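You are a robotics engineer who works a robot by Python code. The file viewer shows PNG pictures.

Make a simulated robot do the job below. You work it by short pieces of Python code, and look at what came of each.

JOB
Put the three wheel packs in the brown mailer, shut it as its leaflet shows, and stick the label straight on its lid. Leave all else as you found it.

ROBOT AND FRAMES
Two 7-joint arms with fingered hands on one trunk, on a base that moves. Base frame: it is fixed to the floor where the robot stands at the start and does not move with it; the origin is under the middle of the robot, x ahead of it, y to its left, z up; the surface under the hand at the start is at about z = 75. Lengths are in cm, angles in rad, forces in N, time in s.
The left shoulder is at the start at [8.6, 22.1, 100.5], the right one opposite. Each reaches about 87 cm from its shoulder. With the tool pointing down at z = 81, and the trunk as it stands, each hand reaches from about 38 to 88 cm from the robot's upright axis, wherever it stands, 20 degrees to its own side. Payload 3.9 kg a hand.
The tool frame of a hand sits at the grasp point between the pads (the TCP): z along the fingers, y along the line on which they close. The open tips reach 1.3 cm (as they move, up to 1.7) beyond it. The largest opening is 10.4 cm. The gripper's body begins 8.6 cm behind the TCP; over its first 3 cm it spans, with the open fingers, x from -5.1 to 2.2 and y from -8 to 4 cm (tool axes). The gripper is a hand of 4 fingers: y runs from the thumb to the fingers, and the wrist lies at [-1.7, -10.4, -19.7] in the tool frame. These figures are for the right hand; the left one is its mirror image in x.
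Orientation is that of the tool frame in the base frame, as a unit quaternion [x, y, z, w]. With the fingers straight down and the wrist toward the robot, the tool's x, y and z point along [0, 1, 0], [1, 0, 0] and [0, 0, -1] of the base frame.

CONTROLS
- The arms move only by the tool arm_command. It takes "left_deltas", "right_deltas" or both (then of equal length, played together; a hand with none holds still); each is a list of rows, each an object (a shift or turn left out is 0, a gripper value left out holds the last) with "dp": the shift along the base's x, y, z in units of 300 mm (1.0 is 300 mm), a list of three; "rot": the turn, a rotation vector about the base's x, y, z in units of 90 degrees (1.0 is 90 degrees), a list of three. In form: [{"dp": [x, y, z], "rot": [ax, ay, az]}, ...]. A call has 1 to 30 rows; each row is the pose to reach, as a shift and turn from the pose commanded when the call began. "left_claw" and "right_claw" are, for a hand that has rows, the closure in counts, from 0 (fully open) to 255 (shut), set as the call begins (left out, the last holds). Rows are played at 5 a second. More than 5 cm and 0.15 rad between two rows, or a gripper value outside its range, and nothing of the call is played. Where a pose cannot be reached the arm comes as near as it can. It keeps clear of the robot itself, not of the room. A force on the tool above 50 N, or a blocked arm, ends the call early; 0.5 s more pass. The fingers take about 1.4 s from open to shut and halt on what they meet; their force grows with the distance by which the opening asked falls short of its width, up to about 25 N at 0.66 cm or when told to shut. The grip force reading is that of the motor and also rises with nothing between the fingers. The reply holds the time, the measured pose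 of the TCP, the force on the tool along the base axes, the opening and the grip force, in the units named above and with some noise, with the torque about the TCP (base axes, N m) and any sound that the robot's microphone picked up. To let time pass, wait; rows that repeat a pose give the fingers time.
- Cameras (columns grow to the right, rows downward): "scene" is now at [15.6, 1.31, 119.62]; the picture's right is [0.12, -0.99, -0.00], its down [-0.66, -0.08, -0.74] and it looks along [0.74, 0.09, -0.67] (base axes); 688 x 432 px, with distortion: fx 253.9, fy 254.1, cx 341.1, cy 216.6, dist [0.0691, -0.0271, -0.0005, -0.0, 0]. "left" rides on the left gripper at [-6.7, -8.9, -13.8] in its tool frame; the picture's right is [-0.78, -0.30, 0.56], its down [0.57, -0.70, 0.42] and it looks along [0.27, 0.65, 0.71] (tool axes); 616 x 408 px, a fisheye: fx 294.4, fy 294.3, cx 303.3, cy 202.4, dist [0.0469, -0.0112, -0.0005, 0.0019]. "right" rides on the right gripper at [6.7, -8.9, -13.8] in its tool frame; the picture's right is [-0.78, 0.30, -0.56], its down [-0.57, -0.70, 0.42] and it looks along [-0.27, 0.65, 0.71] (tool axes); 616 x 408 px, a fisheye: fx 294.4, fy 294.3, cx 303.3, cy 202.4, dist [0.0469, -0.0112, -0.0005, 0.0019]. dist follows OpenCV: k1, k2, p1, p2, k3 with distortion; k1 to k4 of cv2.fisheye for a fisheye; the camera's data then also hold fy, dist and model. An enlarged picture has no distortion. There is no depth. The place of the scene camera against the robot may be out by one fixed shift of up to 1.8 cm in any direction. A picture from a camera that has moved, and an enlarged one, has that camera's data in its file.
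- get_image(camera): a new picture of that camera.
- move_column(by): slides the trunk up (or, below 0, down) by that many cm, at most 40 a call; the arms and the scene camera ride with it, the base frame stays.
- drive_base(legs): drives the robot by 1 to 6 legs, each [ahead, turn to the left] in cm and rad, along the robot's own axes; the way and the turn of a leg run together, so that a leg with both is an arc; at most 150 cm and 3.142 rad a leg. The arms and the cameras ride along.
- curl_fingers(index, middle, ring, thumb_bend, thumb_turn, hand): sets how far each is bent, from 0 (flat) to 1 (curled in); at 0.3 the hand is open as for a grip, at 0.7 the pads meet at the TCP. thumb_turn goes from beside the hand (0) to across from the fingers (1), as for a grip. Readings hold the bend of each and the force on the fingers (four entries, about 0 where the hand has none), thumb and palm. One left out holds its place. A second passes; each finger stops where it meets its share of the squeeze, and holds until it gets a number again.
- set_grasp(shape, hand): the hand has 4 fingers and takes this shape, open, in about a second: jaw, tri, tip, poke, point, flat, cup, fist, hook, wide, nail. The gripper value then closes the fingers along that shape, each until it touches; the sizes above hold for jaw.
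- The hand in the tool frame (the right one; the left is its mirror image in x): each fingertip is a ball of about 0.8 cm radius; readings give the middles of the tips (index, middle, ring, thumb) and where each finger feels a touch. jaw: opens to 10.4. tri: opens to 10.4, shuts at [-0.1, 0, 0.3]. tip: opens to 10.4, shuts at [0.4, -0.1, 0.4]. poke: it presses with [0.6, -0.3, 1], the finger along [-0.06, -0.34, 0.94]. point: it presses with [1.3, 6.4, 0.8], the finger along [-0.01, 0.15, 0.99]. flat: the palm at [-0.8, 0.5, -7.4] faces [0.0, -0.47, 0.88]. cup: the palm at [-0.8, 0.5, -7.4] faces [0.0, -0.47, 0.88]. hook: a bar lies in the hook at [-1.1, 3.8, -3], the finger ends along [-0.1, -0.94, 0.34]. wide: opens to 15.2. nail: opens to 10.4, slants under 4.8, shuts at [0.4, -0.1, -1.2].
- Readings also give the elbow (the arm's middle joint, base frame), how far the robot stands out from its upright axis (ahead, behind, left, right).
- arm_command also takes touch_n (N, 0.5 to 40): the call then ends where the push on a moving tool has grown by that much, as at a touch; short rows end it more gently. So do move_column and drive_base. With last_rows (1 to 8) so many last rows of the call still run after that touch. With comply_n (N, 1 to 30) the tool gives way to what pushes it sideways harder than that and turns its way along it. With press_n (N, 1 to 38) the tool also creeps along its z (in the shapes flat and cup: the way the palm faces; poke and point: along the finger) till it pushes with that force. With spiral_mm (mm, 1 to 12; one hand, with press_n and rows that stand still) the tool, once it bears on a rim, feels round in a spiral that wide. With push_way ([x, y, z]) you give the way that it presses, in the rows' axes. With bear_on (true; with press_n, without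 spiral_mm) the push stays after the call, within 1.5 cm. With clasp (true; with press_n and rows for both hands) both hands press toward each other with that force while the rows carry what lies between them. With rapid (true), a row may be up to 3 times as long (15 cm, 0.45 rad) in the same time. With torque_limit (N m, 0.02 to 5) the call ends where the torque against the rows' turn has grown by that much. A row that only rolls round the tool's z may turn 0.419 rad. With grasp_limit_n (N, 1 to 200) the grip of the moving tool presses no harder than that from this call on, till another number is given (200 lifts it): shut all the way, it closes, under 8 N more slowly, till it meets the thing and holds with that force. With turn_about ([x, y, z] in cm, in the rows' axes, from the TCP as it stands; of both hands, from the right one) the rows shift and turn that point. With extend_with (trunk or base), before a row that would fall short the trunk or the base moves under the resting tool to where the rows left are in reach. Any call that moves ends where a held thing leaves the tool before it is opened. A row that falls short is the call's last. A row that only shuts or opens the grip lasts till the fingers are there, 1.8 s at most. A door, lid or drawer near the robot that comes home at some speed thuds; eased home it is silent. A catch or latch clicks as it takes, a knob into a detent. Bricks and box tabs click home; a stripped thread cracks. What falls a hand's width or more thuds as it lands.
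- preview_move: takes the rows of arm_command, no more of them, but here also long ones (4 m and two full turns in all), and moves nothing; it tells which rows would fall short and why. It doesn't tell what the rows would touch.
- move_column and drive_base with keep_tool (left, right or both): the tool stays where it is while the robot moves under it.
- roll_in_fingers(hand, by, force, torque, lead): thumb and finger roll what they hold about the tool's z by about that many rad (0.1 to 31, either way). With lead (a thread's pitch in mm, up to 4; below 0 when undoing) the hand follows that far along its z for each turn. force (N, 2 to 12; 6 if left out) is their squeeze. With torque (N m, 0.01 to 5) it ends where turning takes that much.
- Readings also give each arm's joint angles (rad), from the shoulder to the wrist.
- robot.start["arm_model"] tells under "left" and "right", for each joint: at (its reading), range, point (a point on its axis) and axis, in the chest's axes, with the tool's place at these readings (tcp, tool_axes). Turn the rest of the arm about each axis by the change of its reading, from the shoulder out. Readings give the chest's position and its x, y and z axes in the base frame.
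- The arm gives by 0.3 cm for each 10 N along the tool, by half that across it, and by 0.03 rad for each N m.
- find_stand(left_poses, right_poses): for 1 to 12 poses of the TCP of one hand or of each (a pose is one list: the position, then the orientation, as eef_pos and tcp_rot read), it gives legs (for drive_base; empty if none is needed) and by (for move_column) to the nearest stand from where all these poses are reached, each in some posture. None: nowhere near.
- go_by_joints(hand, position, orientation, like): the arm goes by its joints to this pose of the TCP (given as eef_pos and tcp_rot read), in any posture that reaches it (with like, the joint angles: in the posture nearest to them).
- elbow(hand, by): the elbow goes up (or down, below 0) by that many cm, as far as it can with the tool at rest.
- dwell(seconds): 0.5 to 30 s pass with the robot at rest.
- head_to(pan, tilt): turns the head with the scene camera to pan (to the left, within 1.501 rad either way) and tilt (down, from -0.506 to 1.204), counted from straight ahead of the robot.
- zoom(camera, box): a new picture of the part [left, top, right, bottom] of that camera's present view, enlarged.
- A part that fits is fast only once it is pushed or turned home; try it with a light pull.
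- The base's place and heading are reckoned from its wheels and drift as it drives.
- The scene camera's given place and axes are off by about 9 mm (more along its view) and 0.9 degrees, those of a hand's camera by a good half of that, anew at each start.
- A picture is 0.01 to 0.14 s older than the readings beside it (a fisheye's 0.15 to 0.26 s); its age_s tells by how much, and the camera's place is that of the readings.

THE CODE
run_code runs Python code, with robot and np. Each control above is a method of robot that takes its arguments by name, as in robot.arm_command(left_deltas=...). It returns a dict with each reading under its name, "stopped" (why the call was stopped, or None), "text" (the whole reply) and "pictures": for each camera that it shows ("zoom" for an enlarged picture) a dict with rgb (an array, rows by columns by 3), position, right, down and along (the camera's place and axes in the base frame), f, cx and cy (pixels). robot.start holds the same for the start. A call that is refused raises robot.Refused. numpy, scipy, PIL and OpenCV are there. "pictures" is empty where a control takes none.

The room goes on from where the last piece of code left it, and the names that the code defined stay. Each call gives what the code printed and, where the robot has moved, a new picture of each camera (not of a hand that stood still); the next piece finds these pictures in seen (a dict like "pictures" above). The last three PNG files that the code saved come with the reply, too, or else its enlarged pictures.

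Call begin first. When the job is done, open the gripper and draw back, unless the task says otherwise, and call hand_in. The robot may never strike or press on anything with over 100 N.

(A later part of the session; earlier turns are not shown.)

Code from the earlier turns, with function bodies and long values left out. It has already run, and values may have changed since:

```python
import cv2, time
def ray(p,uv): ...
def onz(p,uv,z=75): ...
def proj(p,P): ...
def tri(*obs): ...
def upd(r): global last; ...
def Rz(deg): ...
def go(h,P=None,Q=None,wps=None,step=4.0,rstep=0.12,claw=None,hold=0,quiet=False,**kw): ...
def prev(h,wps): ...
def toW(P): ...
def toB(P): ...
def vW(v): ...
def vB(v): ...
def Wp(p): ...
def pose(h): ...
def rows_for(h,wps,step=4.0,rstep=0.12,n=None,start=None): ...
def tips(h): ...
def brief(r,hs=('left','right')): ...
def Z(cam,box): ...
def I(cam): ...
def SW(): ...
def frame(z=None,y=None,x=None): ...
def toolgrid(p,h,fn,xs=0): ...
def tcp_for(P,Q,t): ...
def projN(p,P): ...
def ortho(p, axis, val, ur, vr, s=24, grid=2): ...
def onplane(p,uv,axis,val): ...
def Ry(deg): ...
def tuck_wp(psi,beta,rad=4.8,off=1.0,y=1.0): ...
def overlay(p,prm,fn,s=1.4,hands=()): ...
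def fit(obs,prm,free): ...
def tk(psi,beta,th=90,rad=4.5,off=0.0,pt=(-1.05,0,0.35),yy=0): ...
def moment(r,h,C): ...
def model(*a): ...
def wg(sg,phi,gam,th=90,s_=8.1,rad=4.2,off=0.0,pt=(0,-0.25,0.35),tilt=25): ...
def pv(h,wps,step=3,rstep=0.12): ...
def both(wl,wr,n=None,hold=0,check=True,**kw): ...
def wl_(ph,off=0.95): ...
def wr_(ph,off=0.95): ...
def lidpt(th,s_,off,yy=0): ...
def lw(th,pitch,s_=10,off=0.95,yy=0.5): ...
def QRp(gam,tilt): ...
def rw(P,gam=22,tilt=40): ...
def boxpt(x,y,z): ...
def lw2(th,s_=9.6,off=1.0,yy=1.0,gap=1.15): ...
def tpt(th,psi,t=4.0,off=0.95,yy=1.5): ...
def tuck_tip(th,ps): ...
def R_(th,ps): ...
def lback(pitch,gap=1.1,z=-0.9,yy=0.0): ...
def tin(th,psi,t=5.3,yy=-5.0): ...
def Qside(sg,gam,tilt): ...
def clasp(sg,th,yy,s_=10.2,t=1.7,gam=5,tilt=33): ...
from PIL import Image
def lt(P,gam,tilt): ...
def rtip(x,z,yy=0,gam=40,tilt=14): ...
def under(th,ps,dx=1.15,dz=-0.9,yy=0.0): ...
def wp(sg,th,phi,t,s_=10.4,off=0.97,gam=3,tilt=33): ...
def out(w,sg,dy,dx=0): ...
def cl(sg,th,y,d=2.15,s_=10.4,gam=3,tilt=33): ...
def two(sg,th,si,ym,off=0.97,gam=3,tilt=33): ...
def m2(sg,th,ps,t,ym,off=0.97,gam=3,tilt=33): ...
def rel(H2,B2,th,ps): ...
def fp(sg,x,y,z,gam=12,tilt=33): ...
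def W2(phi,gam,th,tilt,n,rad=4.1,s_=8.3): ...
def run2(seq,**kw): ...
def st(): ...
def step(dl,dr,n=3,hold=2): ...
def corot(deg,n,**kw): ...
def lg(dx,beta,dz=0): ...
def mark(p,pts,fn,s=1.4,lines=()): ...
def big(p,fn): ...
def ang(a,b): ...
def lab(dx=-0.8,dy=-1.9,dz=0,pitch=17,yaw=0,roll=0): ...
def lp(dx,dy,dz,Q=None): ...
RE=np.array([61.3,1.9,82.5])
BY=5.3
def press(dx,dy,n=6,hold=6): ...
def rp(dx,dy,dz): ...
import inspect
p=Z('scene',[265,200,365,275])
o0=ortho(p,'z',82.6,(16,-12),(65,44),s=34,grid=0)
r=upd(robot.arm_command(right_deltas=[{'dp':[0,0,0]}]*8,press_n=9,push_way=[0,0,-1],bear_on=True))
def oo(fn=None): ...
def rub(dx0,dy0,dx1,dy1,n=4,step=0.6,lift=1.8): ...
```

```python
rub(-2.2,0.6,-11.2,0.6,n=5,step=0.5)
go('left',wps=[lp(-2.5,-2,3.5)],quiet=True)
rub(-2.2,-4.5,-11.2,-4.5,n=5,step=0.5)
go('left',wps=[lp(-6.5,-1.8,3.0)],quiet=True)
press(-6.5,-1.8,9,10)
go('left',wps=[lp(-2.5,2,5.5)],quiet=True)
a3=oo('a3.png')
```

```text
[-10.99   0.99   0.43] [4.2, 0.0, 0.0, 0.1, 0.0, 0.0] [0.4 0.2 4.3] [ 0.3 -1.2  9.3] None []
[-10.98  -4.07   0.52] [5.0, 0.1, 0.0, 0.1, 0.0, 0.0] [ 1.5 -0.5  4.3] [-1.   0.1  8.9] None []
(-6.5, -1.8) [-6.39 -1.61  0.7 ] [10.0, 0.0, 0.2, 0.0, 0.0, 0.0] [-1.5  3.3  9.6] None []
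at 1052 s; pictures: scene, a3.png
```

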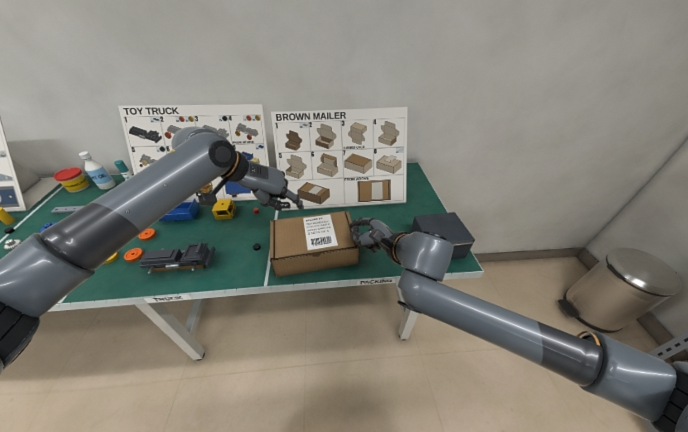

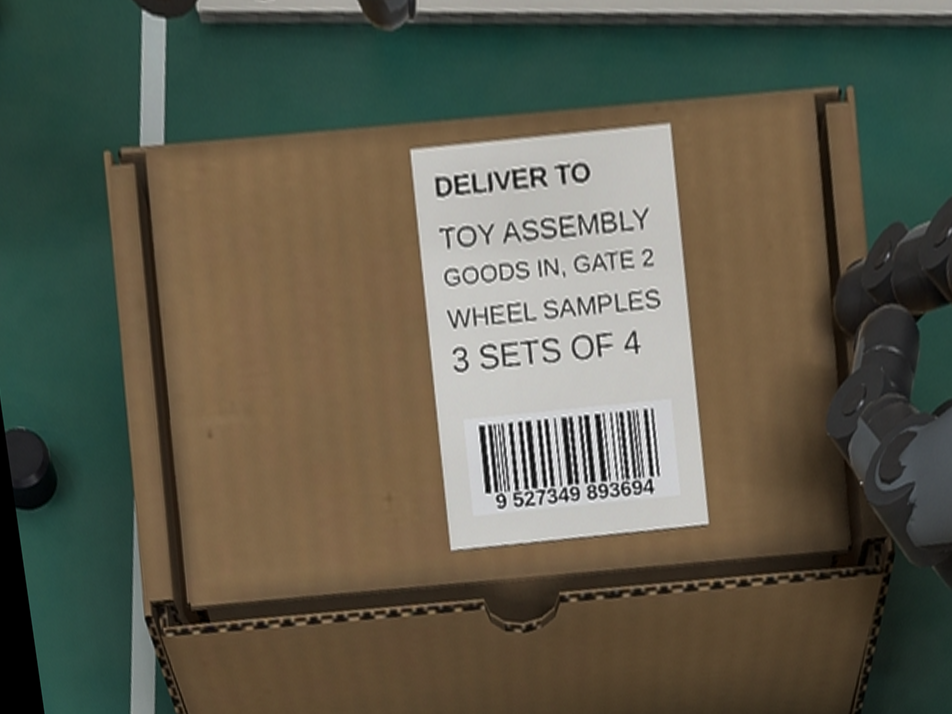

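```python
PR,QR=pose('right'); PL,QL=pose('left')
r=go('right',wps=[(PR+[0,0,2.5],QR,4),(PR+[-1,-2,13],QR)],quiet=False)
PL,QL=pose('left')
print(pv('left',[(PL+[-4,2,10],QL)]))
r=go('left',wps=[(PL+[-4,2,10],QL)])
a4=oo('a4.png')
```

```text
right posW [ 47.93 -10.18  94.5 ] F [ 0.13  0.25 -0.1 ] w 9.62 gf 0.0 ff [0.0, 0.0, 0.0, 0.0, 0.1, 0.0]
  >> None ["right joints allow a turn about the tool's z of: [1.571, -6.283]"]
4 every row is in reach
True
left posW [55.13 12.53 98.37] F [ 0.78 -0.49 -0.2 ] w 9.62 gf 0.0 ff [0.0, 0.1, 0.0, 0.0, 0.0, 0.0]
  >> None ["left joints allow a turn about the tool's z of: [2.618, -2.269]"]
at 1055 s; pictures: scene, right, left, a4.png
```

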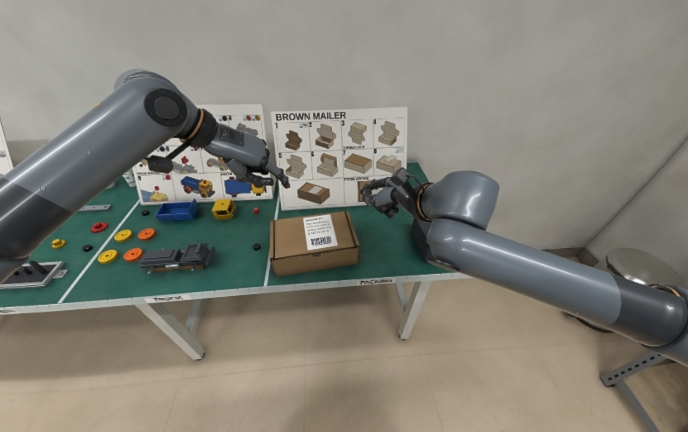

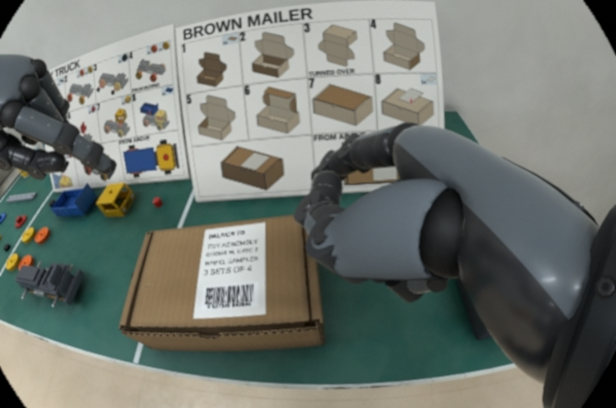

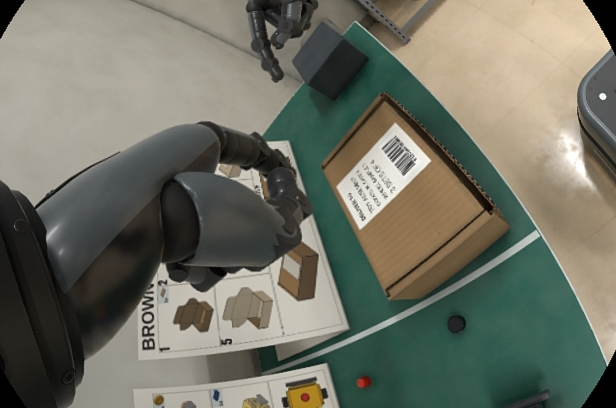

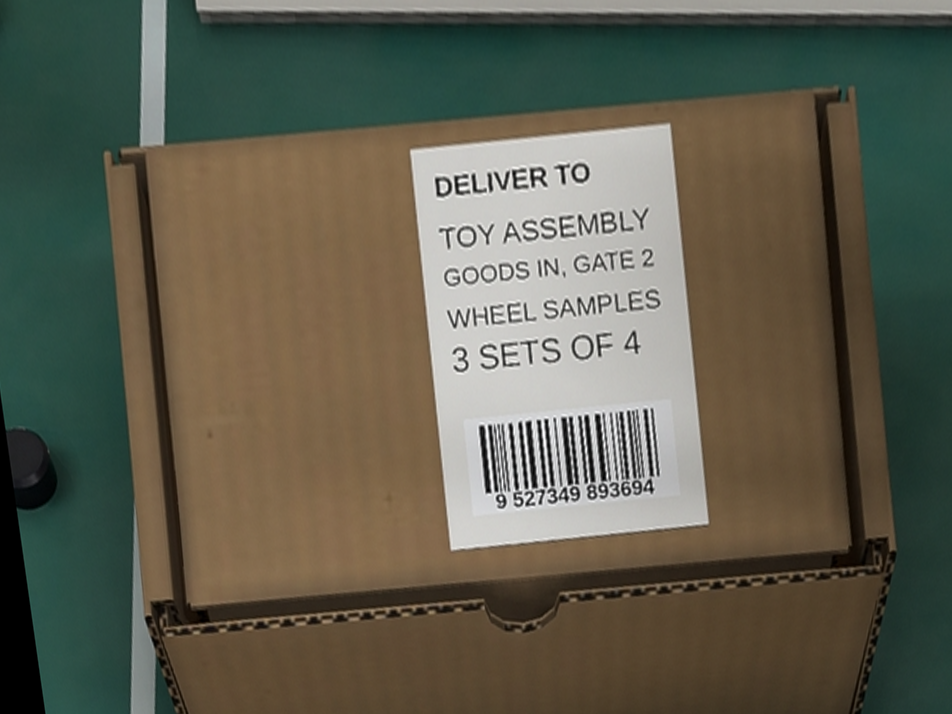

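```python
PR,QR=pose('right'); PL,QL=pose('left')
wl=[(PL+[-12,12,3],QL)]; wr=[(PR+[-6,-12,6],QR)]
print(pv('left',wl),pv('right',wr))
r=both(wl,wr)
r=upd(robot.set_grasp(shape='jaw',hand='left')); r=upd(robot.set_grasp(shape='jaw',hand='right'))
brief(r)
p=Z('scene',[265,100,415,215]); Image.fromarray(p['rgb']).resize((1200,int(1200*p['rgb'].shape[0]/p['rgb'].shape[1])),Image.LANCZOS).save('leaf.png')
```

```text
6 every row is in reach
5 every row is in reach
True True
left posW [ 43.09  24.53 101.24] F [ 0.7   0.11 -0.1 ] w 9.62 gf 0.1 ff [0.0, 0.0, 0.1, 0.0, 0.0, 0.1]
right posW [ 41.93 -22.21 100.37] F [ 0.17  0.47 -0.3 ] w 9.62 gf 0.1 ff [0.1, 0.0, 0.0, 0.0, 0.0, 0.1]
  >> None ["left joints allow a turn about the tool's z of: [2.793, -3.142]", "right joints allow a turn about the tool's z of: [2.443, -0.349]"]
left posW [ 43.08  24.53 101.25] F [-0.15  0.48 -0.4 ] w 10.1 gf 0.0 ff [0.0, 0.0, 0.0, 0.0, 0.0, 0.0]
right posW [ 41.92 -22.2  100.37] F [-0.24 -0.6   0.2 ] w 9.42 gf 0.1 ff [0.0, 0.0, 0.0, 0.1, 0.0, 0.0]
at 1059 s; pictures: scene, right, left, leaf.png
```

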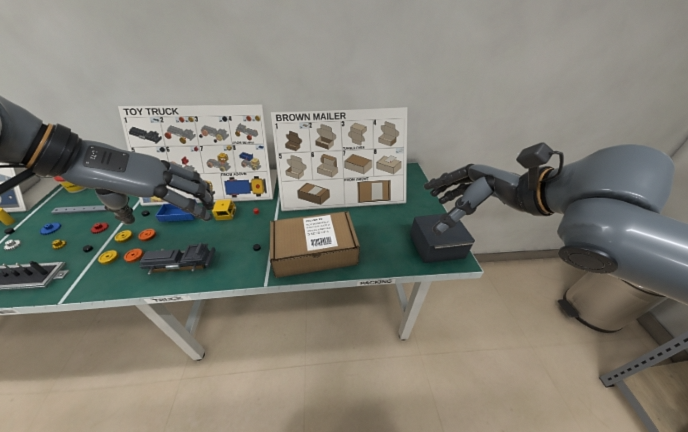

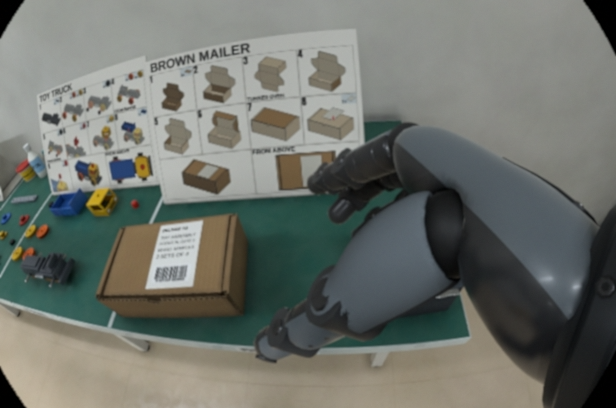

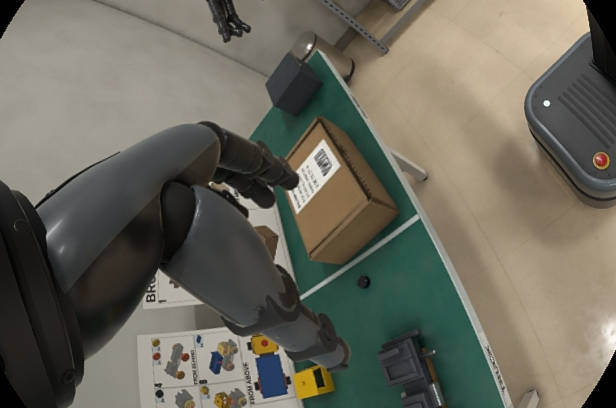

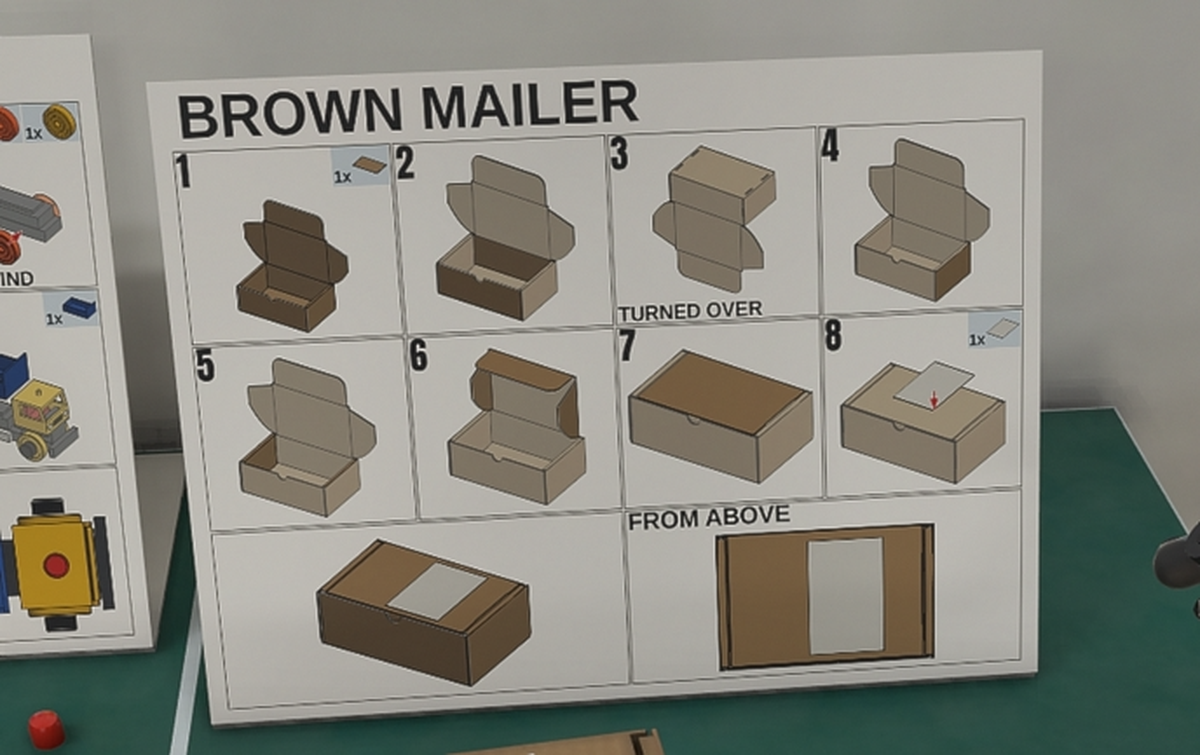

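```python
r=upd(robot.dwell(seconds=20))
a5=oo()
d=np.abs(np.asarray(a5).astype(float)-np.asarray(a4).astype(float))[100:650,120:880].mean(); print('mean diff',d)
p=Z('scene',[255,195,375,290]); Image.fromarray(p['rgb']).save('fin_box.png')
p1=I('scene')
s0=robot.start['pictures']['scene']['rgb']
Image.fromarray(np.vstack([s0,p1['rgb']])).resize((1032,1296),Image.LANCZOS).save('cmp.png')
```

```text
mean diff 10.279984051036683
at 1079 s; pictures: scene, fin_box.png, cmp.png
```

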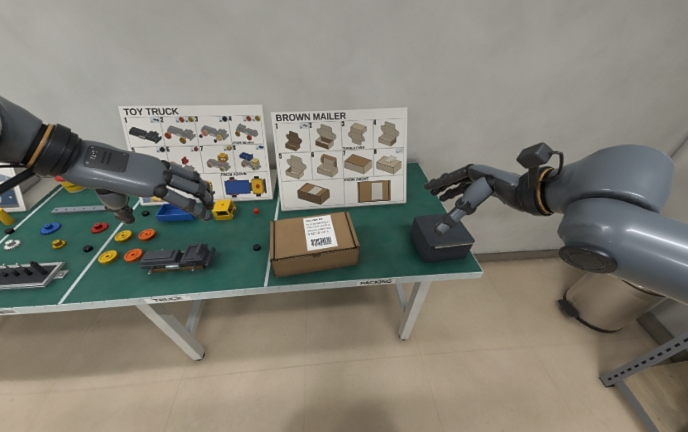

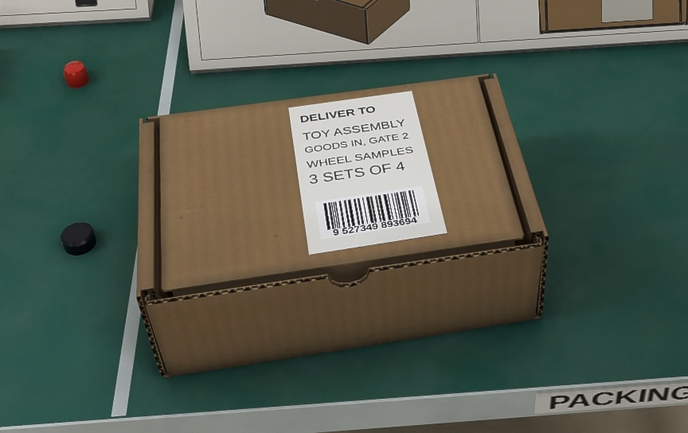

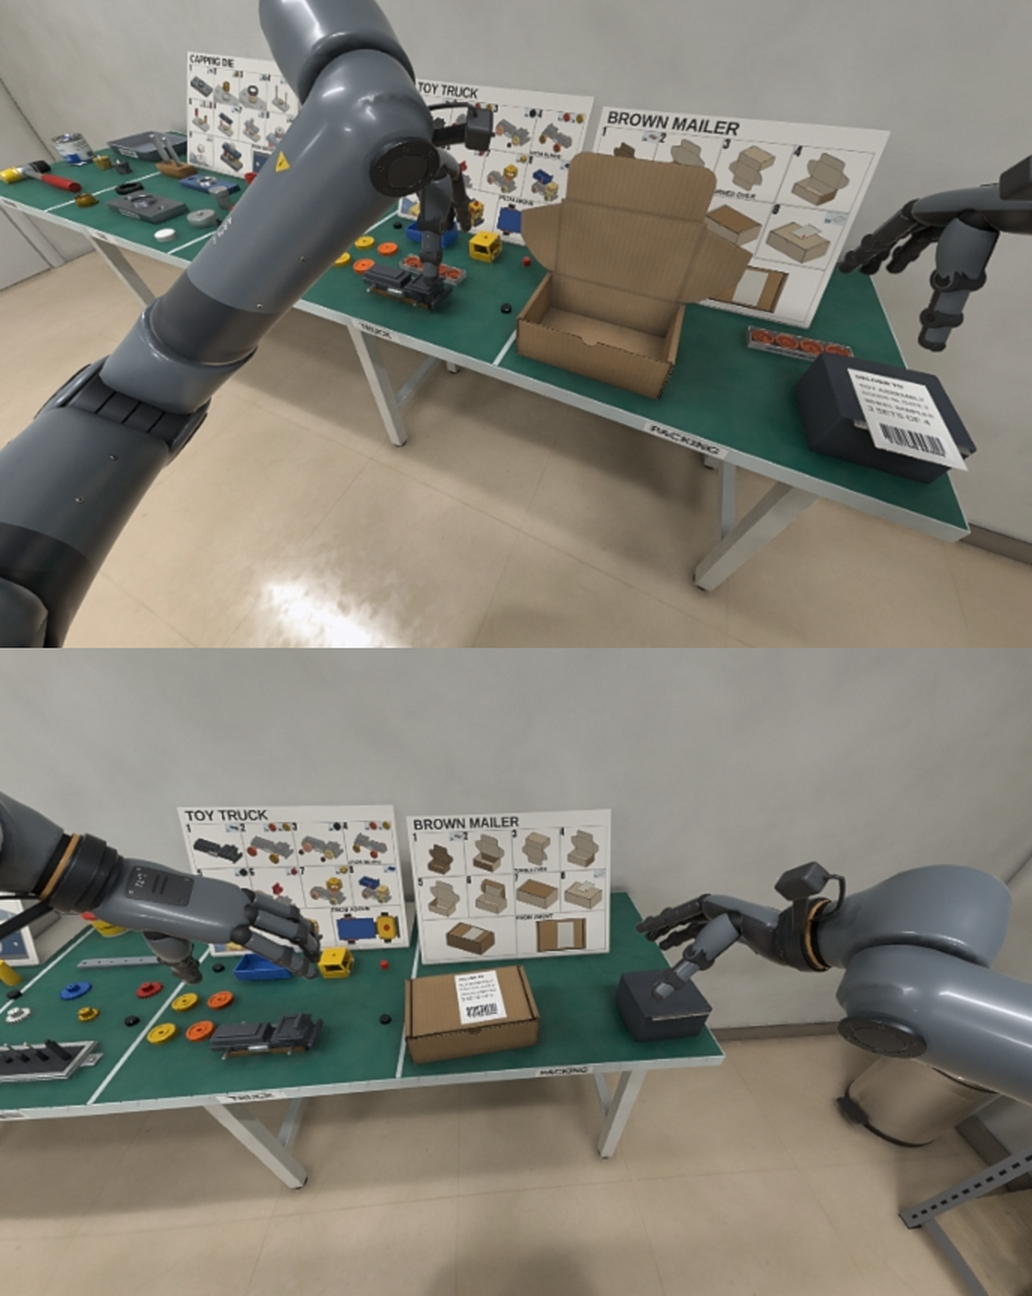

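```python
A=np.asarray(a4.convert('L')).astype('f4'); B=np.asarray(a5.convert('L')).astype('f4')
def sh(box):
    l,t,r_,b=box
    (dx,dy),resp=cv2.phaseCorrelate(A[t:b,l:r_].copy(),B[t:b,l:r_].copy(),cv2.createHanningWindow((r_-l,b-t),cv2.CV_32F))
    return round(dx/34,3),round(dy/34,3),round(resp,2),round(float(B[t:b,l:r_].mean()-A[t:b,l:r_].mean()),1)
print('label near end',sh((430,390,720,560)))
print('label far end',sh((400,110,690,280)))
print('front wall notch',sh((440,585,600,660)))
print('black cap',sh((5,410,90,520)))
a5.save('a5.png')
```

```text
label near end (-0.001, 0.016, 0.79, 12.6)
label far end (0.001, 0.011, 1.13, 12.3)
front wall notch (0.004, 0.002, 1.12, -1.1)
black cap (0.0, -0.019, 1.13, 0.3)
at 1079 s; pictures: a5.png
```

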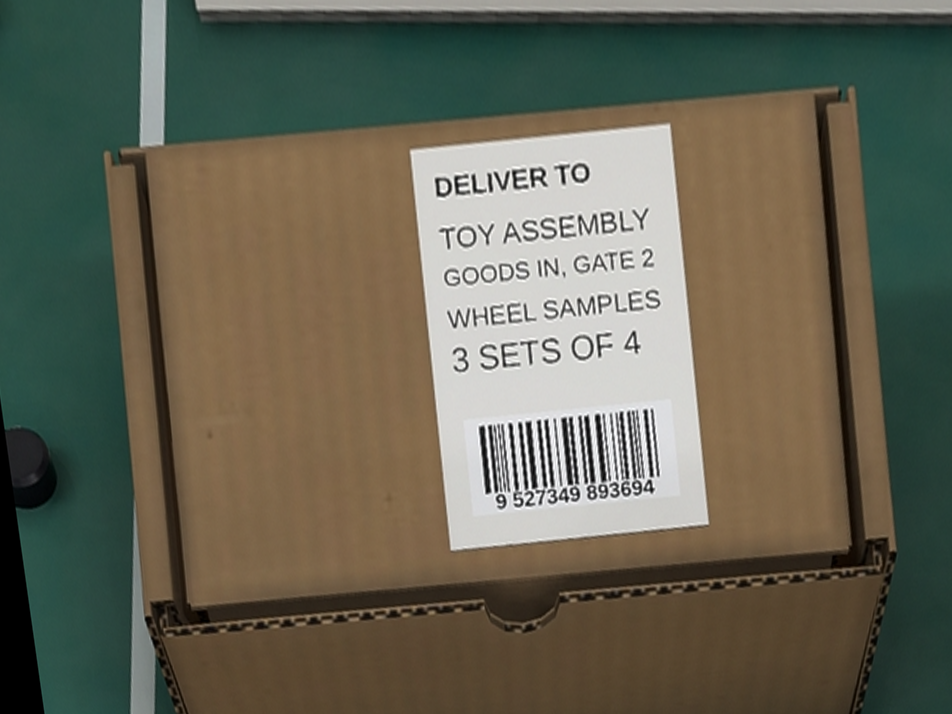

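Request:
hand_in()

```text
Handed in.
```

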